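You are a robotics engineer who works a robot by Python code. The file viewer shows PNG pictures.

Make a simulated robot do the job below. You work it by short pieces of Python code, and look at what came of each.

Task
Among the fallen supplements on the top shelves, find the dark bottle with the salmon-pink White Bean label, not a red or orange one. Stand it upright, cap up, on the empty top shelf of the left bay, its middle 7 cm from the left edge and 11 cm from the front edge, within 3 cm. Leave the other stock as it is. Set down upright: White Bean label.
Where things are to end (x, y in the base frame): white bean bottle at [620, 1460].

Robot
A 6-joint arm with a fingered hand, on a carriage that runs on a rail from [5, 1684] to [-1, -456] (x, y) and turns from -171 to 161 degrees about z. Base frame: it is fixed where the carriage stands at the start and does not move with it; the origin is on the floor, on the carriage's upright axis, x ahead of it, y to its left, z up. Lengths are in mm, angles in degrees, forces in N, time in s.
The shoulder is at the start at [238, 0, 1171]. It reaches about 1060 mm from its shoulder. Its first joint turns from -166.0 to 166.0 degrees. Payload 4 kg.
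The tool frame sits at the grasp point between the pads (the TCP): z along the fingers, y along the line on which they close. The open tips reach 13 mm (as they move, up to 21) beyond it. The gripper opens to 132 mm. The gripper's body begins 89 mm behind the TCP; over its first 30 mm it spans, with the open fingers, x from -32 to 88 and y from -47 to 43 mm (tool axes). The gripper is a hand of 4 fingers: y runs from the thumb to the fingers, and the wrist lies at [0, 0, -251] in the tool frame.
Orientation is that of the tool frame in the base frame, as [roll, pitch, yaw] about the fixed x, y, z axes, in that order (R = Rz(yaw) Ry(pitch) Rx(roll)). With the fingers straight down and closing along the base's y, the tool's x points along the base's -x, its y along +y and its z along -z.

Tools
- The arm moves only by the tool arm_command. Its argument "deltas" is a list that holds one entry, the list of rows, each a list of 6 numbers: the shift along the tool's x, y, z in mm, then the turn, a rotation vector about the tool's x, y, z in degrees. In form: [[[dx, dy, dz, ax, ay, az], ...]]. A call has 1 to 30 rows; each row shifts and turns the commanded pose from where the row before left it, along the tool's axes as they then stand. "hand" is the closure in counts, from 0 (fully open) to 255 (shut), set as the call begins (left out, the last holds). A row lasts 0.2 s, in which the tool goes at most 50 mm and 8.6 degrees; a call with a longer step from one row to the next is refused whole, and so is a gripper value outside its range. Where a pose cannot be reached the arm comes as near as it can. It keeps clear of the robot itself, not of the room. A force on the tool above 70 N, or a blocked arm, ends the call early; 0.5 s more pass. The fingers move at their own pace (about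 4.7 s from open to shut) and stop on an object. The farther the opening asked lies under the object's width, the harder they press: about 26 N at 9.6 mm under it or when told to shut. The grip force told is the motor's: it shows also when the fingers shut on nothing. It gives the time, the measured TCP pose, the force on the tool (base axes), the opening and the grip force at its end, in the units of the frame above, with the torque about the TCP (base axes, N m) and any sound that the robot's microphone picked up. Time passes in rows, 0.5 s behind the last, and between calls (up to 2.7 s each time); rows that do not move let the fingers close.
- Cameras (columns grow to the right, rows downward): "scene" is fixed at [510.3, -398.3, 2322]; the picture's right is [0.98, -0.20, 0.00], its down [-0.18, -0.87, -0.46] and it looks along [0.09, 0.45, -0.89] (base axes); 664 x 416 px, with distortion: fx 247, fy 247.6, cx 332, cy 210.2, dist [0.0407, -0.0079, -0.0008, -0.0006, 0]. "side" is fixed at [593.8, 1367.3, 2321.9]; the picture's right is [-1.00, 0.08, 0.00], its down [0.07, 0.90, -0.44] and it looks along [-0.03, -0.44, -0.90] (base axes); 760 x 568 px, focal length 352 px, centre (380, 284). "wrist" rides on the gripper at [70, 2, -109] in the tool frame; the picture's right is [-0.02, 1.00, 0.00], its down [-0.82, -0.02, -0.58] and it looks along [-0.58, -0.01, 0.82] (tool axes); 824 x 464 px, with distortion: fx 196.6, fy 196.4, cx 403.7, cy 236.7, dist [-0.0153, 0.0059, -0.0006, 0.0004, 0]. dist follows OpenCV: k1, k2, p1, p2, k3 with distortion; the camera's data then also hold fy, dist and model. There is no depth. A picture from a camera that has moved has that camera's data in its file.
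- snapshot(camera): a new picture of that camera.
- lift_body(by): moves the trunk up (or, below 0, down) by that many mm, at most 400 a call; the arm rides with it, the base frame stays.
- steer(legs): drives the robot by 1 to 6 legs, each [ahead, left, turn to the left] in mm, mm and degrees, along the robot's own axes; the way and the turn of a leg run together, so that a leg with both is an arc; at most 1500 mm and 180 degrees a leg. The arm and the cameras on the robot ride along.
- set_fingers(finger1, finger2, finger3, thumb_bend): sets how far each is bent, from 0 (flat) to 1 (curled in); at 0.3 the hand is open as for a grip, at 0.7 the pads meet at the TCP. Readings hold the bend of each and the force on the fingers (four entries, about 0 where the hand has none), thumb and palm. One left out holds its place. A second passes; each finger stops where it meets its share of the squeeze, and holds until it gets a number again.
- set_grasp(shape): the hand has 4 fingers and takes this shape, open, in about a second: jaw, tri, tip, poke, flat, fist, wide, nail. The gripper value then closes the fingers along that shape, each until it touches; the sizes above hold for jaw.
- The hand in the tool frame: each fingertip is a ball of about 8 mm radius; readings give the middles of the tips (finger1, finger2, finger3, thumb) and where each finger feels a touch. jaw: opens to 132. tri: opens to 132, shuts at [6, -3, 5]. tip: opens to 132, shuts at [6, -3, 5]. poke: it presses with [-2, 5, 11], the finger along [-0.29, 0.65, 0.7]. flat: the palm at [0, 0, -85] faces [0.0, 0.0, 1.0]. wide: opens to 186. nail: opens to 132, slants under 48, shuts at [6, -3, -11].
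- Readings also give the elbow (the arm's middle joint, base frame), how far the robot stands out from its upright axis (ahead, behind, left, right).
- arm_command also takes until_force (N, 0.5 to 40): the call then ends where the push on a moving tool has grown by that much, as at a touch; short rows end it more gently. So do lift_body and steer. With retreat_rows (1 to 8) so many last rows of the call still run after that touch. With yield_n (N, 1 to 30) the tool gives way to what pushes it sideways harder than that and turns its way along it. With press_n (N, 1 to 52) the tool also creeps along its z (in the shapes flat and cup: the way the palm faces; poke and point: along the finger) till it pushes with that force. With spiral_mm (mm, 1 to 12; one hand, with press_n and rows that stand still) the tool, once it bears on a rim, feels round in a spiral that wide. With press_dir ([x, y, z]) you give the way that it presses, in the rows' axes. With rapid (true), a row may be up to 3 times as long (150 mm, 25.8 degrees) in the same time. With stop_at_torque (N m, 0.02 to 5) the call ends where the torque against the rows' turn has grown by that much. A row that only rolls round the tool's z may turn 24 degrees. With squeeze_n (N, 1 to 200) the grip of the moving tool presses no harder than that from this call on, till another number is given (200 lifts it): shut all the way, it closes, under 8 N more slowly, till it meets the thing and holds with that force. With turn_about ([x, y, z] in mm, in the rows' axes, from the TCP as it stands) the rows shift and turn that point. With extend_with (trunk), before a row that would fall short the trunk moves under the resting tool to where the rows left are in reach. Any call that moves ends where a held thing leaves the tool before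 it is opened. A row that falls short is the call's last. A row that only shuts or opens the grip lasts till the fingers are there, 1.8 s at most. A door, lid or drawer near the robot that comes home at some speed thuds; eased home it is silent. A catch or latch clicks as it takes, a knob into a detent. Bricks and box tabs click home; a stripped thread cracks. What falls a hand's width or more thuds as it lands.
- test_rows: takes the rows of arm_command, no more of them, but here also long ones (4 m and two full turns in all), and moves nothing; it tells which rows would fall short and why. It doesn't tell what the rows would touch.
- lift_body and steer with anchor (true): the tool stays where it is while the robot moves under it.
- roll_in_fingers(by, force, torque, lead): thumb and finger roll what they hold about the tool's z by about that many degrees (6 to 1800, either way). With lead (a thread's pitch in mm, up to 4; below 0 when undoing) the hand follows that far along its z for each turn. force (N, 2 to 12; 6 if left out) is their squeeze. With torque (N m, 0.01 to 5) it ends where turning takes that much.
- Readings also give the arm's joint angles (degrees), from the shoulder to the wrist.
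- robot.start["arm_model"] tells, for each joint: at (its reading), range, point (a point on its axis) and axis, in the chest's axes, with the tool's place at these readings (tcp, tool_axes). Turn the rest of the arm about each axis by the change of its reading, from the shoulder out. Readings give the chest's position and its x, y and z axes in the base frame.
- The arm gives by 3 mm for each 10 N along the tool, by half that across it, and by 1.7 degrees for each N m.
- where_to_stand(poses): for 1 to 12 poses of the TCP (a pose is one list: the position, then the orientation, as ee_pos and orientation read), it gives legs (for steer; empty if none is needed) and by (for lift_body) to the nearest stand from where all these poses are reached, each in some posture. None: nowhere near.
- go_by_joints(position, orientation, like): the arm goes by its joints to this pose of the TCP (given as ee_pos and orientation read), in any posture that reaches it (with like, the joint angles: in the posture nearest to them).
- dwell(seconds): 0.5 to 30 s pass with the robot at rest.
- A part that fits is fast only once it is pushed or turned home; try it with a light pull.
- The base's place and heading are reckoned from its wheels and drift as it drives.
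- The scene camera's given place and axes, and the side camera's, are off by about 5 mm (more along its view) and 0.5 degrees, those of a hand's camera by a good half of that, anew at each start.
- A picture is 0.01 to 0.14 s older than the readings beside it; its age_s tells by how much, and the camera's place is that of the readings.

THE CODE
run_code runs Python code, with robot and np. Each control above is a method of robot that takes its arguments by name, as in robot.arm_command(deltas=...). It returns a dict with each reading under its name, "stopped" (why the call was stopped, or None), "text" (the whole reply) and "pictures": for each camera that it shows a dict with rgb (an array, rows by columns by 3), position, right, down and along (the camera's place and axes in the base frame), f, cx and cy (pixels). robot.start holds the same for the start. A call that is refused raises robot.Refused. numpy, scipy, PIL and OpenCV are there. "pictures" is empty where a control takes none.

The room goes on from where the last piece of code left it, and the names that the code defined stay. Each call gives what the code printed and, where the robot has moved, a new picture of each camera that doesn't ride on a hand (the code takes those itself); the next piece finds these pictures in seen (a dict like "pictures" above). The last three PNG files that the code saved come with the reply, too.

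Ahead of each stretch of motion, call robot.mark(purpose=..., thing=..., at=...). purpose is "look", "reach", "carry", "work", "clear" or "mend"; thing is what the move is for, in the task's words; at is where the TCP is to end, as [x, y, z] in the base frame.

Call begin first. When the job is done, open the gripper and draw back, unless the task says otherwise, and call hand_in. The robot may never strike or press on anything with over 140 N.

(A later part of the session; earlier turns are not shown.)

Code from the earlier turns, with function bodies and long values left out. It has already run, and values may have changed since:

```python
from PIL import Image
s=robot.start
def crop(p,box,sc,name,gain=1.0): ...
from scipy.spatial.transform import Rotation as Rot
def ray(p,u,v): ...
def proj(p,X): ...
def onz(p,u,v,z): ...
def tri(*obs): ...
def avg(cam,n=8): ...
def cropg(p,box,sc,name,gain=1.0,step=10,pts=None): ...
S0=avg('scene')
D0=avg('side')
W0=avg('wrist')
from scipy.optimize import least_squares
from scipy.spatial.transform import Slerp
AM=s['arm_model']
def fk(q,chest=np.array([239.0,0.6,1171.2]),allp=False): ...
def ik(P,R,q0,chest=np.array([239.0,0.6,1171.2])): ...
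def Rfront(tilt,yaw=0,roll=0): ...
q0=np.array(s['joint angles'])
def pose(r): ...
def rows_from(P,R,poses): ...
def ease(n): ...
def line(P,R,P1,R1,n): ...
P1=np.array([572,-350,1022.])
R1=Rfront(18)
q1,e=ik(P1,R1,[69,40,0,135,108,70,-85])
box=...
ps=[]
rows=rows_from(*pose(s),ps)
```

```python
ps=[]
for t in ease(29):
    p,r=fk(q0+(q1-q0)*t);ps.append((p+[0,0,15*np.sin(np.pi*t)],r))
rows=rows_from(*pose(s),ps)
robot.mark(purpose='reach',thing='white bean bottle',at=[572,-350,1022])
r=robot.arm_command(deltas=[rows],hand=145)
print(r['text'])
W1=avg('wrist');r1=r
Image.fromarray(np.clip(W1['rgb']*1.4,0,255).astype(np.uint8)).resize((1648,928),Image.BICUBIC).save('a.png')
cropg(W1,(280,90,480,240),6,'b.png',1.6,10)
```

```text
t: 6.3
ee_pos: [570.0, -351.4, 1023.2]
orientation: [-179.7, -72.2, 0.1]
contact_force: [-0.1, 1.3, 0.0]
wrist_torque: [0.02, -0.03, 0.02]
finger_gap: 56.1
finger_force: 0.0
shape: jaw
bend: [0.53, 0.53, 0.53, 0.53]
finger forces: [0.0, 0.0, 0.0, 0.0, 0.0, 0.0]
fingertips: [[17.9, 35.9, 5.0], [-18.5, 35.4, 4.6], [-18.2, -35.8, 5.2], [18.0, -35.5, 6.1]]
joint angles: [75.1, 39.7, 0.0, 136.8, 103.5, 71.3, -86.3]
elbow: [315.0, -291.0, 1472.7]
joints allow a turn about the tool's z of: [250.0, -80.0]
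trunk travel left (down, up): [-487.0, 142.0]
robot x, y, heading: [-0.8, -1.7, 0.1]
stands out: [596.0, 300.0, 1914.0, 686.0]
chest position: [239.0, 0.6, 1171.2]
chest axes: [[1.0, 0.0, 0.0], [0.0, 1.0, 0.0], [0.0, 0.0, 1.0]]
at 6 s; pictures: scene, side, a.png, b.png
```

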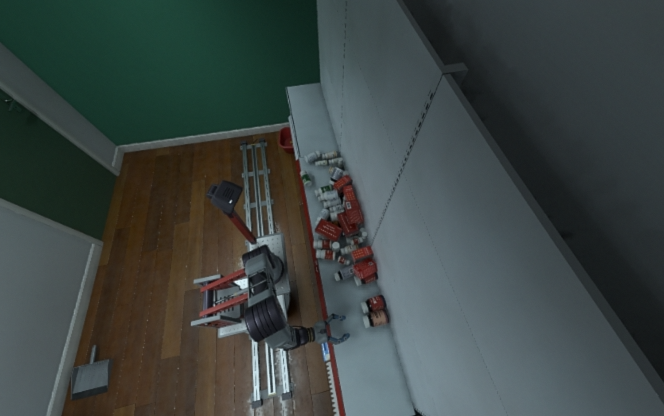

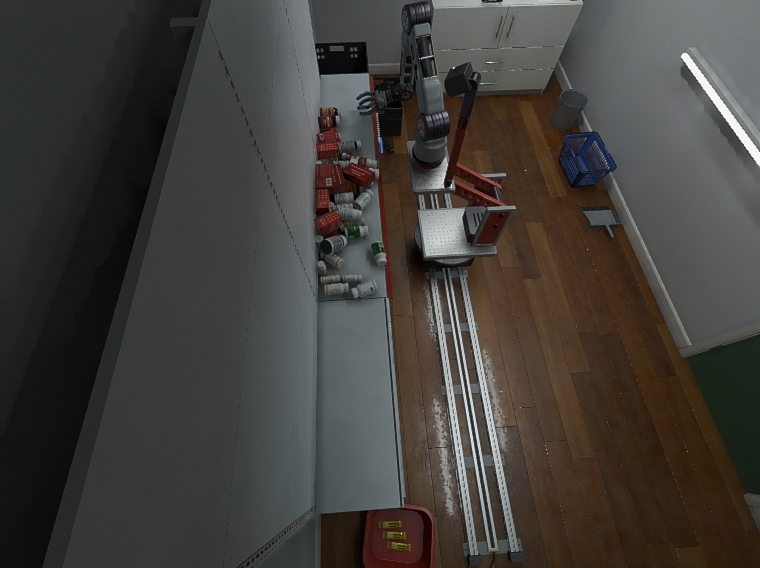

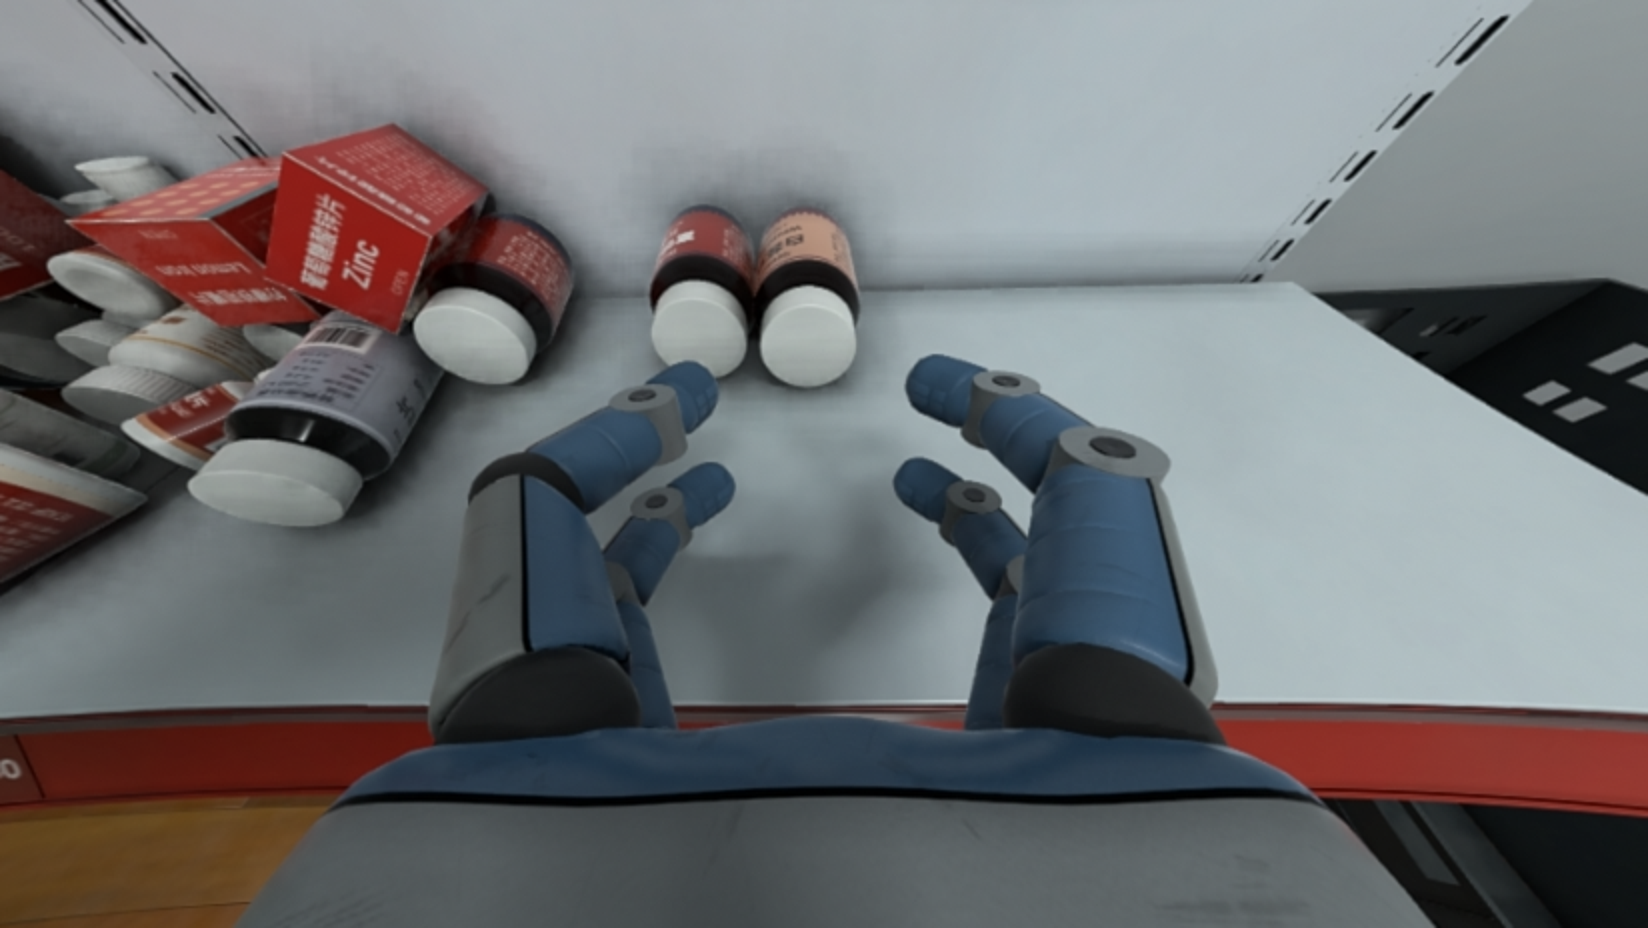

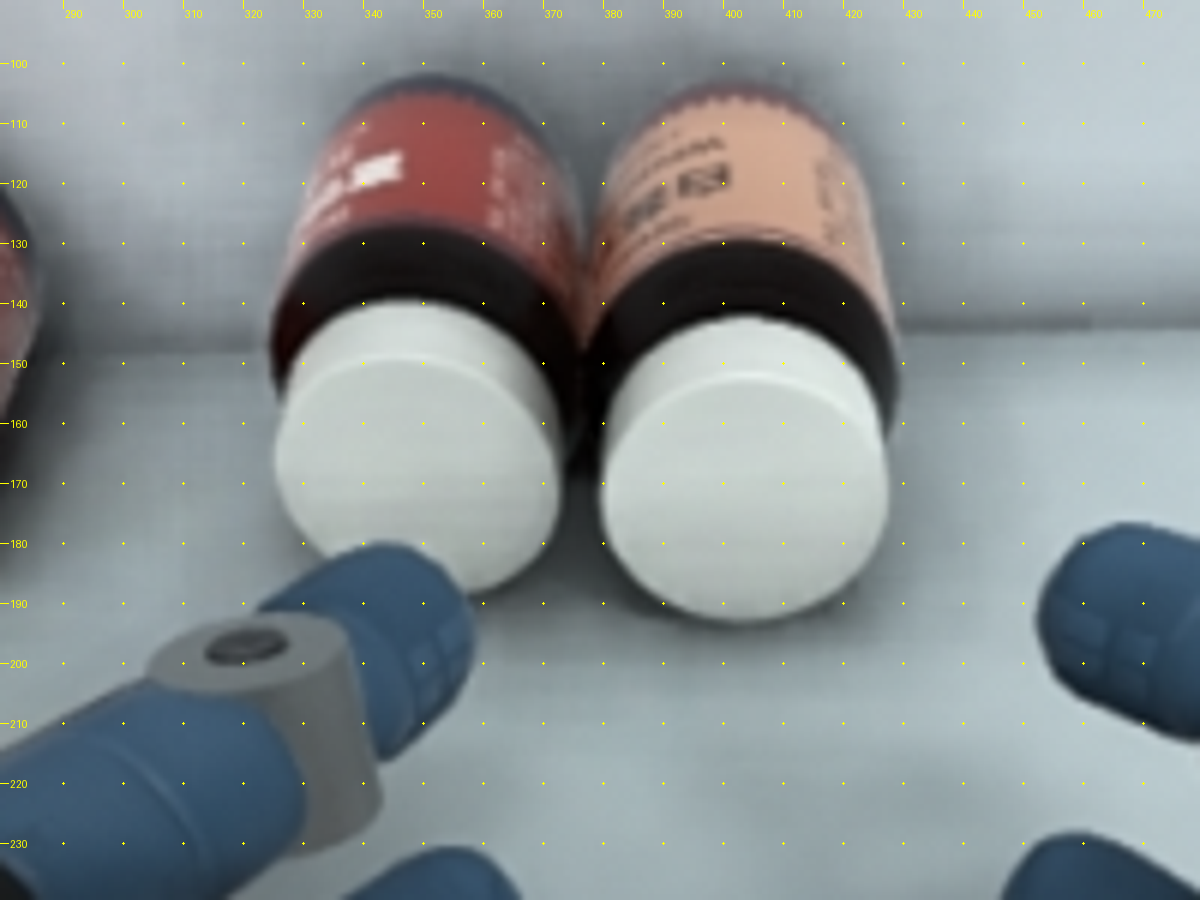

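```python
def onx(p,u,v,x):
    o,r=ray(p,u,v); return o+r*(x-o[0])/r[0]
def circ(c,r,n=200,yaw=0):
    a=np.linspace(0,2*np.pi,n,endpoint=False);y=np.radians(yaw)
    return np.array(c)+r*np.stack([-np.cos(a)*np.sin(y),np.cos(a)*np.cos(y),np.sin(a)],1)
def c2(x,y,box,sc): return (x/sc+box[0]-.5,y/sc+box[1]-.5)
b1=(280,90)
face1=[c2(x,y,b1,6) for x,y in [(600,495),(889,490),(745,621),(745,374),(640,582),(850,580),(650,405),(840,405)]]
face0=[c2(x,y,(300,220),5) for x,y in [(932,467),(882,505),(897,478),(975,480),(950,565),(900,545)]]
red1=[c2(x,y,b1,6) for x,y in [(275,460),(562,485),(400,356),(330,556),(470,594),(530,565),(500,388),(320,380)]]
def f(v):
    x,y,z,r=v
    return [np.linalg.norm(onx(W1,u,w,x)[1:]-[y,z])-r for u,w in face1]+[0.5*(np.linalg.norm(onx(W0,u,w,x)[1:]-[y,z])-r) for u,w in face0]
o=least_squares(f,[680,-350,984,27]);print(o.x,o.fun);cap=o.x
def f2(v):
    x,y,r=v
    return [np.linalg.norm(onx(W1,u,w,x)[1:]-[y,cap[2]])-r for u,w in red1]
o=least_squares(f2,[685,-285,27]);print(o.x,o.fun);red=o.x
print('back corner',tri((W0,341,338),(W1,646,141)))
print('cap rear top',onz(W1,*c2(745,316,b1,6),cap[2]+cap[3]))
for R_ in (32,33,34):
  print(R_,'label top',onz(W1,*c2(745,238,b1,6),cap[2]+R_),'bottom',onz(W1,*c2(738,83,b1,6),cap[2]+R_))
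Pc,Rc=pose(r1)
def tool_onx(p,u,v,x,P,R):
    o,d=ray(p,u,v);o=R.T@(o-P);d=R.T@d;return o+d*(x-o[0])/d[0]
for n,(u,v,x) in dict(Ldip=(320.3,197,26),Rdip=(502.5,190.5,26),Rpip=(556,223,27),Ldip2=(327.5,250,-10),Rdip2=(486,247,-10)).items(): print(n,tool_onx(W1,u,v,x,Pc,Rc))
tips=Pc+np.array(r1['fingertips'])@Rc.T
def sph(p,c,r,n=40):
    d=c-p['position'];d/=np.linalg.norm(d);a=np.cross(d,[0,1,0.1]);a/=np.linalg.norm(a);b=np.cross(d,a);t=np.linspace(0,6.283,n)
    return c+r*(np.outer(np.cos(t),a)+np.outer(np.sin(t),b))
X=np.vstack([circ(cap[:3],cap[3],60),circ([red[0],red[1],cap[2]],red[2],60),circ(cap[:3]+[38,0,0],33,60),circ(cap[:3]+[115,0,0],33,60)]+[sph(W1,t,8) for t in tips])
cropg(W1,(300,90,500,270),6,'b.png',1.6,10,proj(W1,X))
cropg(W0,(450,300,520,370),10,'a.png',1.6,10,proj(W0,X[:240]))
cropg(S0,(290,280,400,360),10,'c.png',1.6,10,proj(S0,np.vstack([X[:240:3],tips])))
```

```text
[ 677.9 -349.5  987.1   27.1] [-0.3  0.4 -1.1  0.8 -1.1 -0.8  0.3  0.8  1.8  0.5  0.8  2.8 -3.2 -0.6]
[ 689.  -286.8   27.1] [ 0.3  0.4 -0.2  0.7 -0.3 -0.7  0.8 -1. ]
back corner (array([ 799.5, -738.8,  952. ]), [1.6, 1.6])
cap rear top [ 698.8 -350.7 1014.2]
32 label top [ 718.  -350.8 1019.1] bottom [ 792.7 -349.3 1019.1]
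33 label top [ 715.8 -350.8 1020.1] bottom [ 789.7 -349.3 1020.1]
34 label top [ 713.6 -350.9 1021.1] bottom [ 786.8 -349.4 1021.1]
Ldip [ 26.  -46.7  -4.6]
Rdip [26.  55.9 -1.6]
Rpip [ 27.   62.3 -38.7]
Ldip2 [-10.  -50.8  -7.3]
Rdip2 [-10.   52.4  -7.5]
at 6 s; pictures: b.png, a.png, c.png
```

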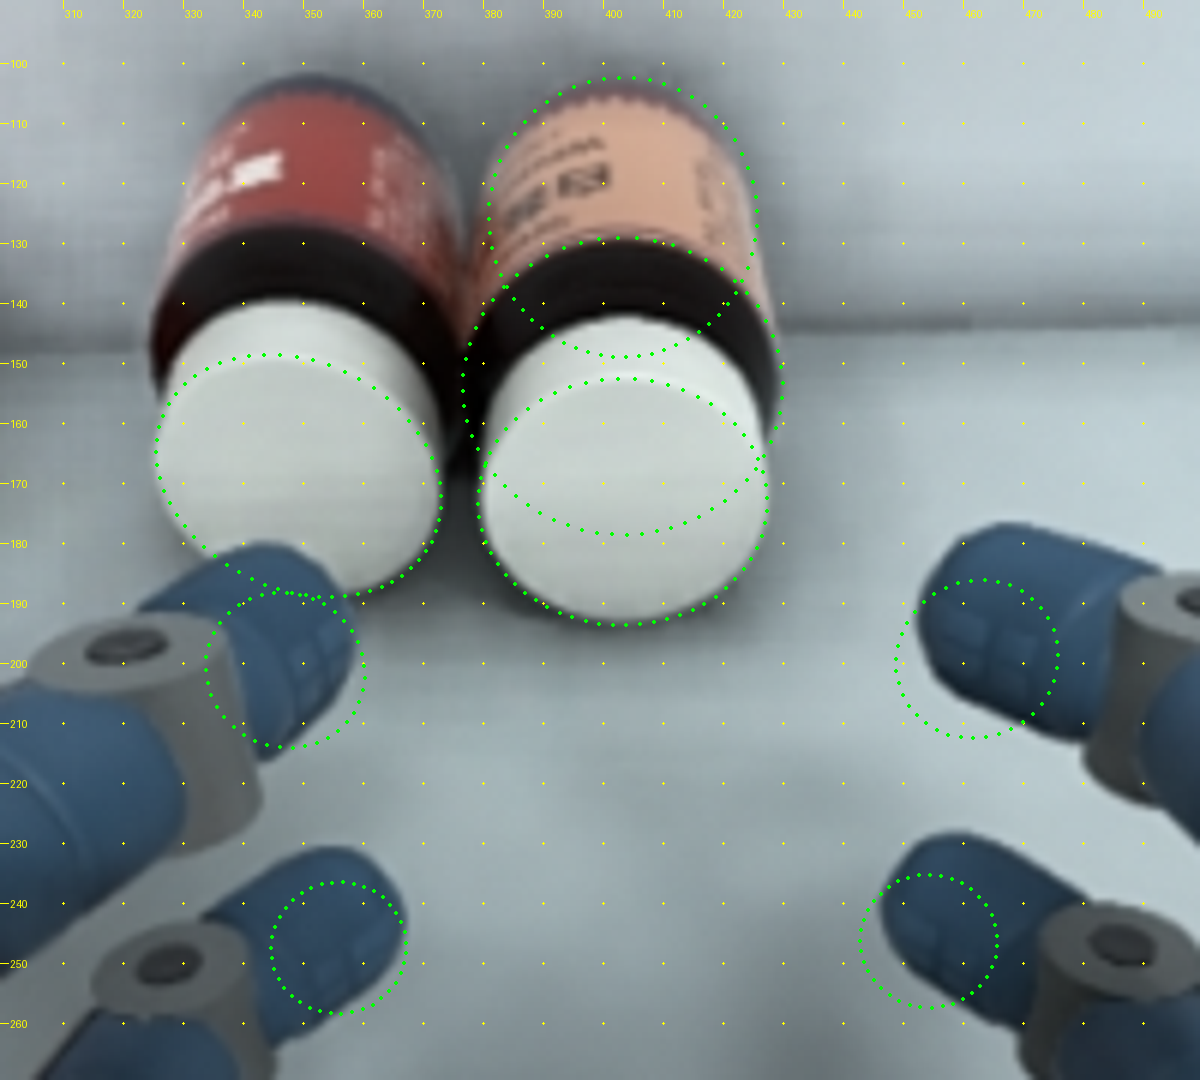

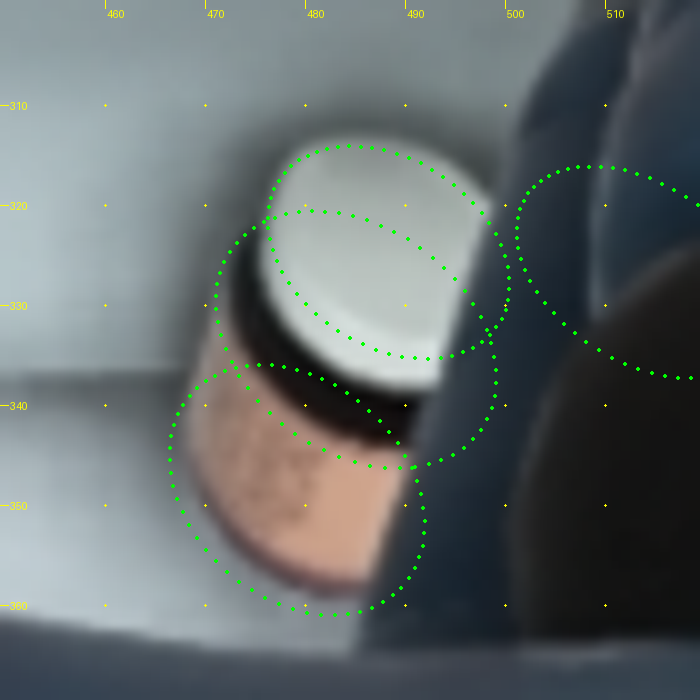

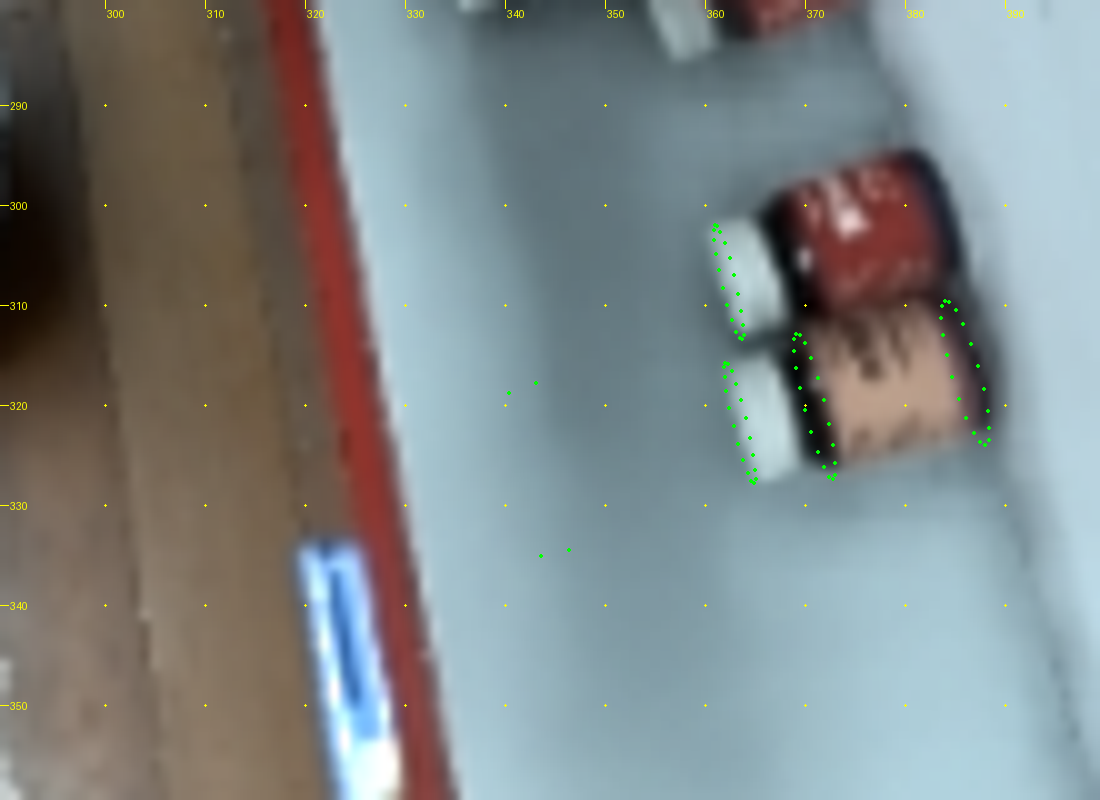

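```python
P2=np.array([642,-352,990.]);R2=Rfront(9,yaw=4)
robot.mark(purpose='reach',thing='white bean bottle',at=P2.tolist())
r=robot.arm_command(deltas=[rows_from(*pose(r1),line(*pose(r1),P2,R2,7))],hand=155)
print(r['text']);r2=r
W2=avg('wrist');S2=avg('scene')
Pc,Rc=pose(r2);tips=Pc+np.array(r2['fingertips'])@Rc.T;print(tips)
X=np.vstack([circ(cap[:3],cap[3],60),circ([red[0],red[1],cap[2]],red[2],60)]+[sph(W2,t,8) for t in tips])
cropg(W2,(270,90,510,280),5,'b.png',1.6,10,proj(W2,X))
cropg(W2,(270,90,510,280),5,'a.png',1.6,10)
cropg(S2,(290,280,400,360),10,'c.png',1.6,10,proj(S2,np.vstack([X[:120:3],tips])))
```

```text
t: 8.2
ee_pos: [644.4, -351.7, 987.6]
orientation: [-179.0, -81.0, 2.5]
contact_force: [-0.4, -0.1, 0.1]
wrist_torque: [0.02, -0.01, 0.03]
finger_gap: 51.9
finger_force: 0.1
shape: jaw
bend: [0.54, 0.54, 0.54, 0.54]
finger forces: [0.0, 0.0, 0.0, 0.0, 0.0, 0.0]
fingertips: [[18.3, 33.8, 5.4], [-18.4, 34.4, 5.1], [-18.6, -33.9, 5.7], [18.4, -33.9, 4.7]]
joint angles: [66.7, 51.5, 0.0, 128.2, 109.7, 80.9, -89.5]
elbow: [380.5, -330.0, 1403.3]
joints allow a turn about the tool's z of: [260.0, -80.0]
trunk travel left (down, up): [-487.0, 142.0]
robot x, y, heading: [-0.8, -1.7, 0.1]
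stands out: [666.0, 300.0, 1914.0, 686.0]
chest position: [239.0, 0.5, 1171.2]
chest axes: [[1.0, 0.0, 0.0], [0.0, 1.0, 0.0001], [0.0, -0.0001, 1.0]]
[[ 654.6 -385.  1004.7]
 [ 648.6 -385.9  968.5]
 [ 645.1 -317.6  968.4]
 [ 649.8 -317.5 1005.1]]
at 8 s; pictures: scene, side, b.png, a.png, c.png
```

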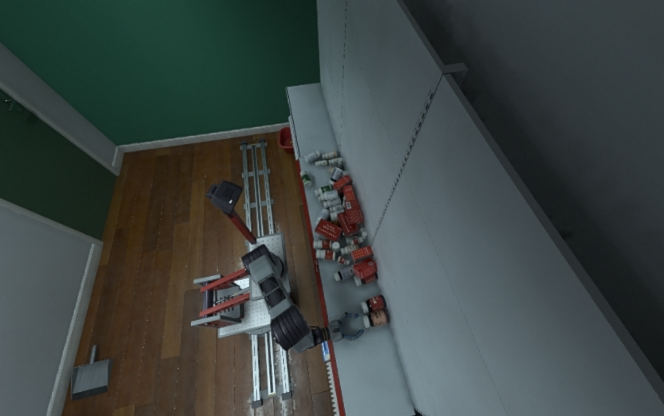

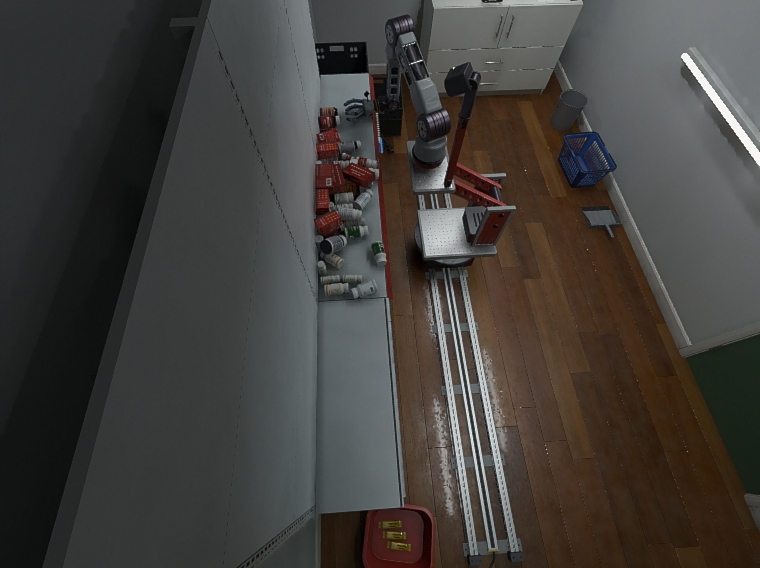

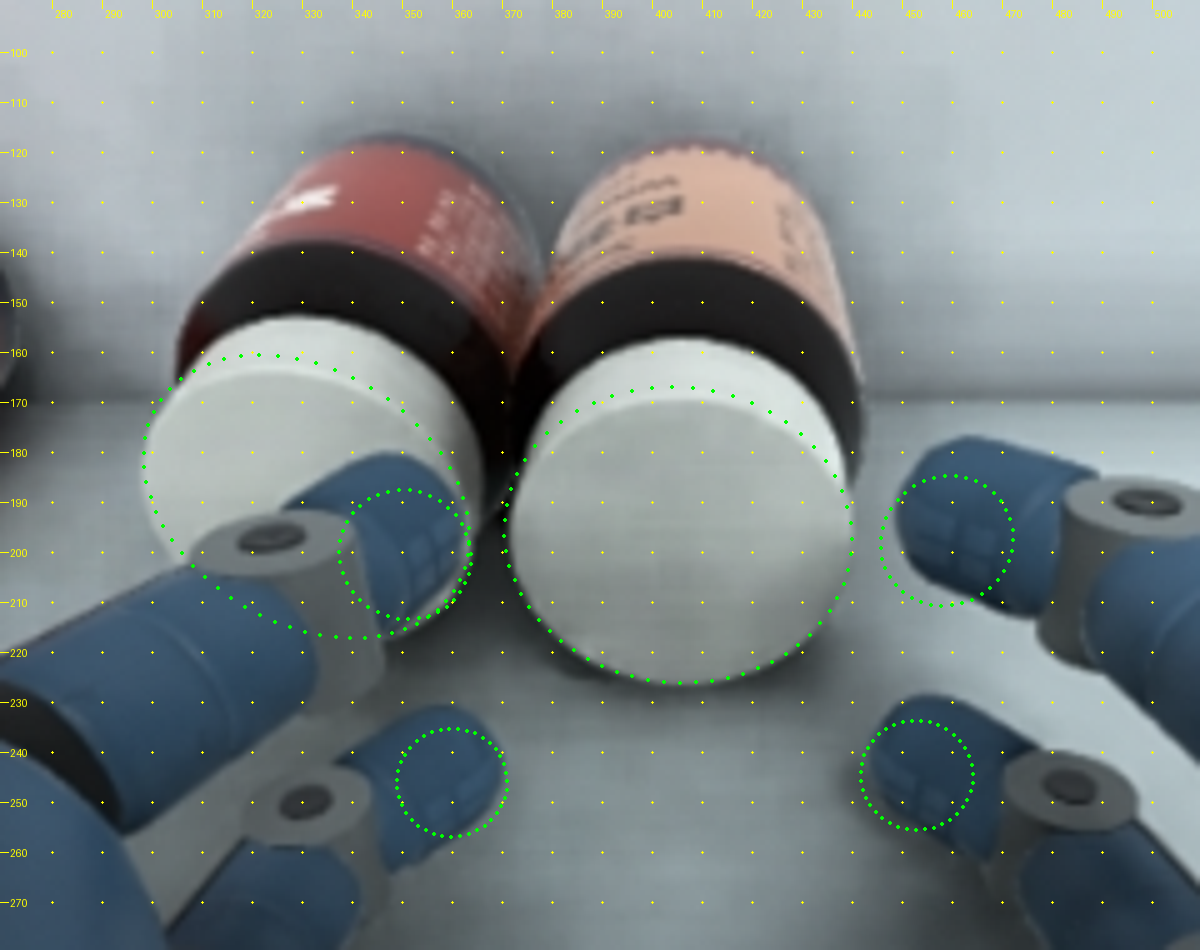

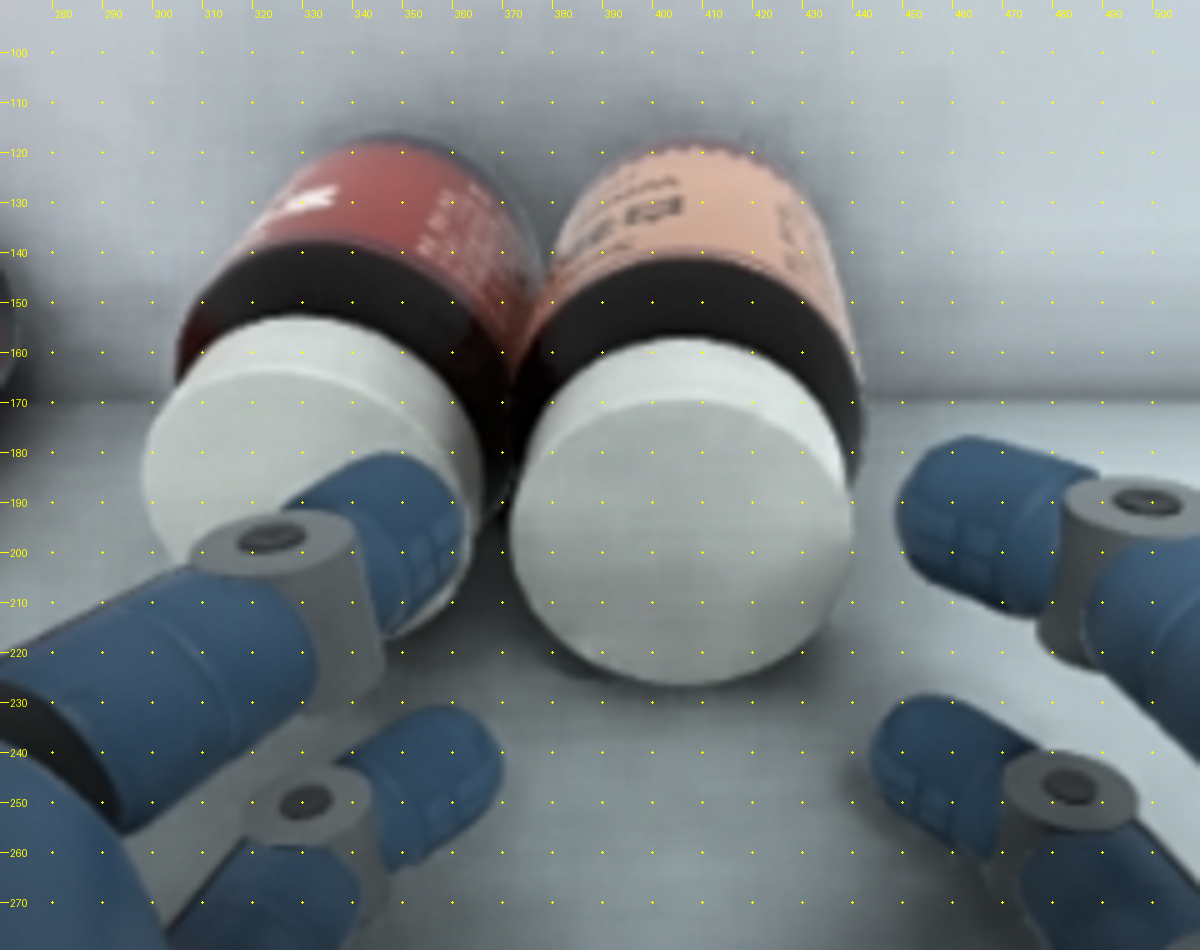

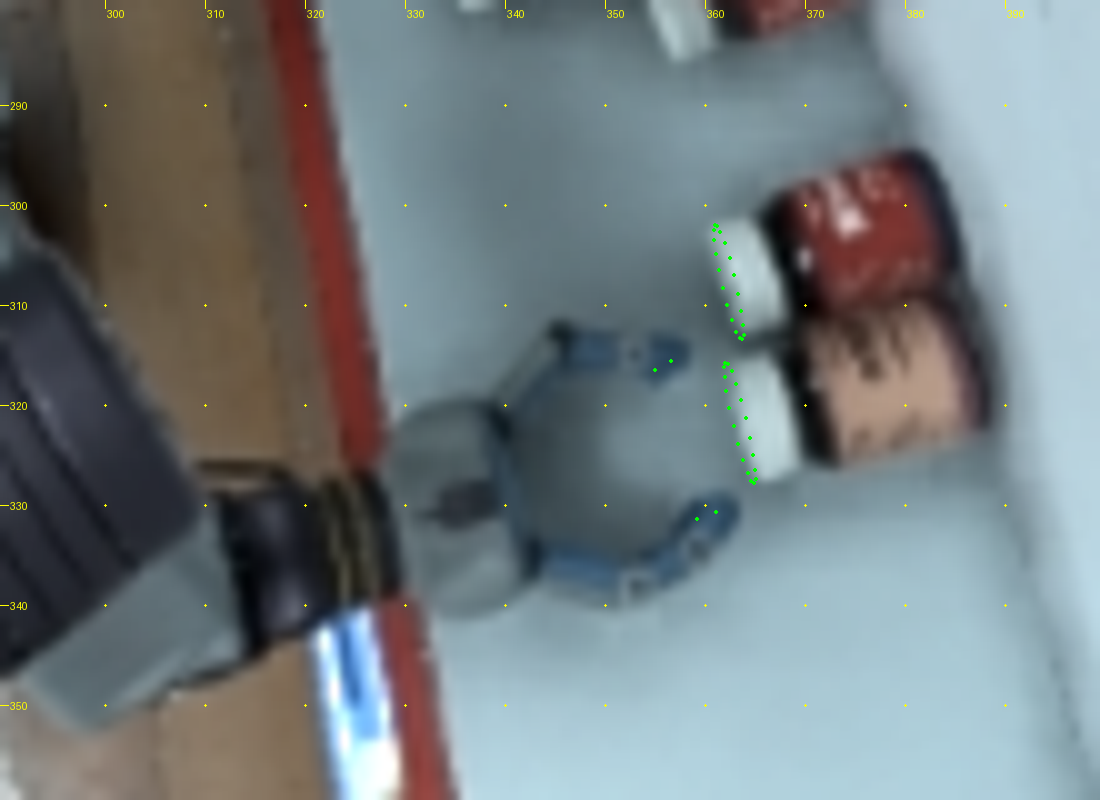

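```python
b2=(270,90)
face2=[c2(x,y,b2,5) for x,y in [(510,530),(853,520),(682,685),(680,398),(560,640),(800,643),(565,437),(800,440)]]
red2=[c2(x,y,b2,5) for x,y in [(142,470),(270,369),(180,562),(400,631),(440,604),(473,540),(400,419),(180,395)]]
face1=[c2(x,y,b1,6) for x,y in [(600,495),(889,490),(745,621),(745,376),(640,582),(850,580),(650,407),(840,407)]]
tipobs={3:[(385,452),(465,520),(445,478)],0:[(968,436),(895,515),(920,462)],2:[(440,705),(504,765),(487,723)],1:[(930,694),(869,755),(887,713)]}
def adj(p,v):
    p=dict(p);A=np.stack([p['right'],p['down'],p['along']],1)
    p['position']=p['position']+A@v[:3];A=A@Rot.from_rotvec(np.radians(v[3:6])).as_matrix()
    p['right'],p['down'],p['along']=A.T;return p
def F(v,wt):
    c=v[:6];a0,a1,a2=adj(W0,c),adj(W1,c),adj(W2,c)
    a1['position']=a1['position']+v[15:18]
    x,y,z,r,xr,yr,zr,rr,rt=v[6:15]
    e=[(np.linalg.norm(onx(a,u,w,x)[1:]-[y,z])-r)/.5 for a,L in((a1,face1),(a2,face2)) for u,w in L]
    e+=[(np.linalg.norm(onx(a0,u,w,x)[1:]-[y,z])-r)/2 for u,w in face0]
    e+=[(np.linalg.norm(onx(a,u,w,xr)[1:]-[yr,zr])-rr)/.5 for a,L in((a1,red1),(a2,red2)) for u,w in L]
    for i,L in tipobs.items():
        for xx,yy in L:
            o,d=ray(a2,*c2(xx,yy,b2,5));e.append(wt*(np.linalg.norm(np.cross(tips[i]-o,d))-rt))
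    e+=list(c/[3,3,5,.3,.3,.3])+[(rt-8.3)/.7,(z-zr)/1,(r-rr)/.5]+list(v[15:18]/.7)
    return np.array(e)
for wt in(0,1.5):
    o=least_squares(F,np.r_[np.zeros(6),678,-350,985,27,688,-287,985,27,8,0,0,0],args=(wt,));print(o.x,o.cost);print(o.fun[38:50])
    a2=adj(W2,o.x[:6]);a1=adj(W1,o.x[:6]);a0=adj(W0,o.x[:6]);v=o.x
    print(' corner',tri((a0,341,338),(a1,646,141)))
    print(' cap rear',onz(a2,*c2(685,338,b2,5),v[8]+v[9]),'label top',onz(a2,*c2(688,256,b2,5),v[8]+31.5),'bottom',onz(a2,*c2(695,139,b2,5),v[8]+31.5))
    for n,(u,w,x) in dict(Ldip=(272,538,27.5),Rdip=(1147,502,27.5),Ldip2=(306,802,-9),Rdip2=(1070,787,-9)).items(): print(' ',n,tool_onx(a2,*c2(u,w,b2,5),x,Pc,Rc))
BA=o.x
D2=avg('side');cropg(D2,(310,70,420,140),10,'c.png',1.6,10,proj(D2,np.vstack([X[:120:3],tips])))
Image.fromarray(np.clip(W2['rgb']*1.4,0,255).astype(np.uint8)).resize((1648,928),Image.BICUBIC).save('a.png')
```

```text
[  -0.8   -0.3    2.7   -0.3    0.2    0.3  679.9 -349.6  983.8   26.8  689.7 -286.7  984.3   26.8    8.3   -0.1    0.5   -0.6] 20.46286585115435
[ 0.  0.  0.  0. -0.  0.  0. -0.  0.  0. -0.  0.]
 corner (array([ 798.5, -738.7,  950.5]), [0.4, 0.4])
 cap rear [ 699.3 -350.2 1010.6] label top [ 720.9 -349.8 1015.3] bottom [ 793.6 -348.5 1015.3]
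  Ldip [ 27.5 -42.4 -11.2]
  Rdip [27.5 49.7 -8. ]
  Ldip2 [ -9.  -48.2  -9.9]
  Rdip2 [ -9.   48.3 -10.6]
[  -0.8    2.6    6.6    0.1    0.2    0.1  681.7 -349.3  979.4   26.9  691.2 -286.1  979.8   26.9    8.4   -0.     0.4   -0.5] 24.19350942426647
[-0.1 -0.2 -0.4 -0.1 -0.5 -1.   0.7 -0.2  0.3  1.   0.1  0.6]
 corner (array([ 799. , -736.6,  948.4]), [0.0, 0.0])
 cap rear [ 701.2 -349.7 1006.2] label top [ 723.6 -349.3 1010.9] bottom [ 798.7 -347.7 1010.9]
  Ldip [ 27.5 -38.2 -19.5]
  Rdip [ 27.5  44.6 -15.9]
  Ldip2 [ -9.  -45.6 -13.5]
  Rdip2 [ -9.   45.7 -13.6]
at 8 s; pictures: c.png, a.png
```

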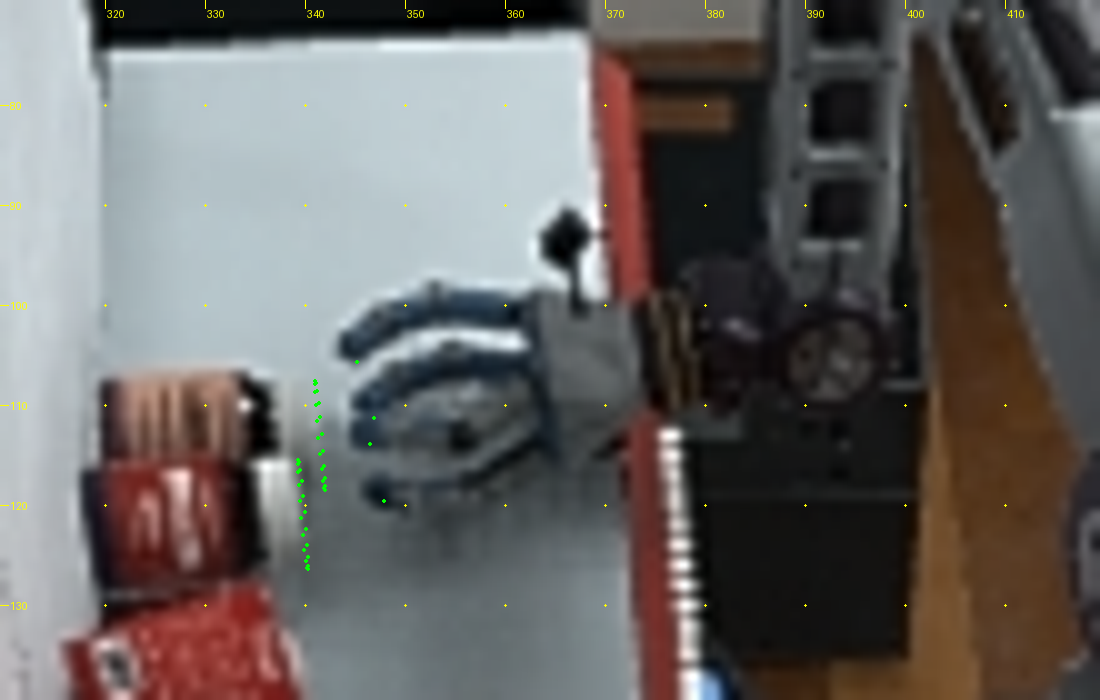

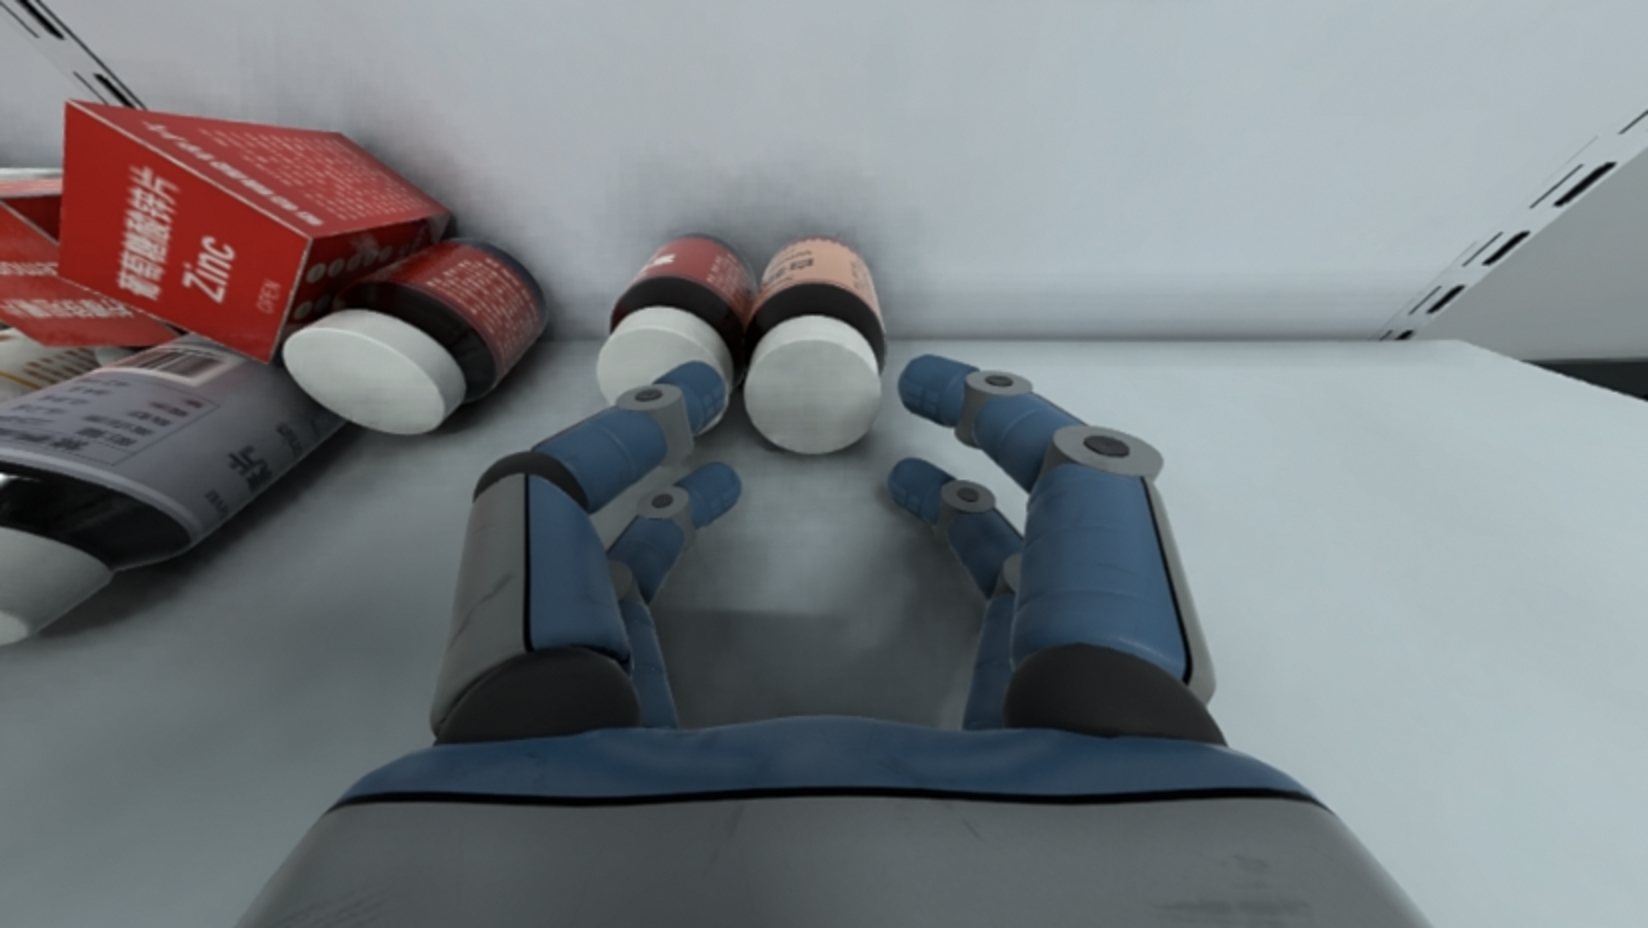

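```python
capc=np.array([680.8,-349.4,981.5]);redc=np.array([690.5,-286.4,981.8])
def dcyl(p,c,r=26.9):
    a=c[0]-p[0];b=np.linalg.norm(p[1:]-c[1:])-r
    return np.hypot(max(a,0),max(b,0))+min(max(a,b),0)
fing={'f1':[(18.2,34,5),(18.2,47,-12)],'f2':[(-18.2,34,5),(-18.2,47,-12)],'f3':[(-18.2,-34,5),(-18.2,-47,-12)],'th':[(18.2,-34,5),(18.2,-40.2,-15.5)]}
for P,tl,yw in [((683,-351.6,983),8,4),((685,-351.6,983),8,4),((687,-351.6,983),8,4),((686,-351.8,983),7.5,6),((688,-351.8,983.5),7.5,6)]:
    R=Rfront(tl,yw);P=np.array(P);print(P,tl,yw,'palm low',(P+R@[-35,0,-88])[2].round(1),'flange',(P+R@[-42,0,-150])[2].round(1))
    for n,(a,b) in fing.items():
        A=P+R@a;B=P+R@b
        print('  ',n,'depth',round(A[0]-capc[0],1),'cap',round(dcyl(A,capc)-8.3,1),'red',round(min(dcyl(A+(B-A)*t,redc)-8.3-.7*t for t in np.linspace(0,1,20)),1))
print(Rot.from_matrix(Rfront(9,4).T@Rc).as_rotvec(degrees=True), fk(r2['joint angles'])[0], fk(r1['joint angles'])[0])
```

```text
[ 683.  -351.6  983. ] 8 4 palm low 960.6 flange 962.3
   f1 depth 12.0 cap 5.1 red 65.1
   f2 depth 7.0 cap 4.7 red 65.3
   f3 depth 2.2 cap 1.0 red 3.2
   th depth 7.3 cap 2.1 red 1.0
[ 685.  -351.6  983. ] 8 4 palm low 960.6 flange 962.3
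   f1 depth 14.0 cap 5.1 red 65.1
   f2 depth 9.0 cap 4.7 red 65.3
   f3 depth 4.2 cap 1.0 red 2.1
   th depth 9.3 cap 2.1 red 0.7
[ 687.  -351.6  983. ] 8 4 palm low 960.6 flange 962.3
   f1 depth 16.0 cap 5.1 red 65.1
   f2 depth 11.0 cap 4.7 red 65.3
   f3 depth 6.2 cap 1.0 red 0.9
   th depth 11.3 cap 2.1 red 0.4
[ 686.  -351.8  983. ] 7.5 6 palm low 959.8 flange 960.9
   f1 depth 16.0 cap 5.0 red 65.0
   f2 depth 11.3 cap 4.6 red 65.3
   f3 depth 4.2 cap 0.8 red 2.2
   th depth 8.9 cap 2.1 red 0.8
[ 688.  -351.8  983.5] 7.5 6 palm low 960.3 flange 961.4
   f1 depth 18.0 cap 5.2 red 65.1
   f2 depth 13.3 cap 4.4 red 65.2
   f3 depth 6.2 cap 0.6 red 0.9
   th depth 10.9 cap 2.4 red 0.8
[-0.5  0.   0.2] [ 644.6 -350.3  988.7] [ 572.1 -350.6 1022. ]
at 8 s; pictures: none, as the robot has not moved
```

```python
P3=np.array([686.3,-351.6,983.2]);R3=Rfront(7.5,yaw=3)
robot.mark(purpose='reach',thing='white bean bottle',at=P3.tolist())
ps=line(*pose(r2),P3,R3,8)
ps=[(np.r_[p[:2],Pc[2]+(P3[2]-Pc[2])*min(1,(i+1)/5)],R) for i,(p,R) in enumerate(ps)]
r=robot.arm_command(deltas=[rows_from(*pose(r2),ps)],until_force=2.5)
print(r['text']);r3=r
W3=avg('wrist');S3=avg('scene')
Pc,Rc=pose(r3);tips3=Pc+np.array(r3['fingertips'])@Rc.T;print(tips3)
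cv=np.array([-.8,1.2,4.7,-.1,.2,.2])
X=np.vstack([circ(capc,26.9,60),circ(redc,26.9,60)])
cropg(W3,(270,110,510,300),5,'a.png',1.6,10,proj(adj(W3,cv),X))
cropg(S3,(310,280,400,360),10,'c.png',1.6,10)
```

```text
t: 10.5
ee_pos: [684.3, -350.9, 985.3]
orientation: [177.9, -82.4, 5.2]
contact_force: [0.0, 0.3, 0.2]
wrist_torque: [0.01, 0.02, 0.0]
finger_gap: 51.9
finger_force: 0.1
shape: jaw
bend: [0.54, 0.54, 0.54, 0.54]
finger forces: [0.0, 0.0, 0.0, 0.0, 0.1, 0.0]
fingertips: [[18.3, 33.8, 5.4], [-18.4, 34.4, 5.1], [-18.6, -33.9, 5.7], [18.4, -33.9, 4.7]]
joint angles: [61.6, 53.4, 0.0, 125.0, 115.1, 81.8, -88.8]
elbow: [411.6, -321.3, 1391.2]
joints allow a turn about the tool's z of: [260.0, -80.0]
trunk travel left (down, up): [-487.0, 142.0]
robot x, y, heading: [-0.8, -1.7, 0.1]
stands out: [706.0, 300.0, 1914.0, 686.0]
chest position: [239.0, 0.6, 1171.2]
chest axes: [[1.0, 0.0, 0.0], [0.0, 1.0, 0.0], [0.0, 0.0, 1.0]]
[[ 693.9 -384.1 1002.9]
 [ 688.8 -385.2  966.6]
 [ 685.6 -317.   965.9]
 [ 689.5 -316.6 1002.8]]
at 10 s; pictures: scene, side, a.png, c.png
```

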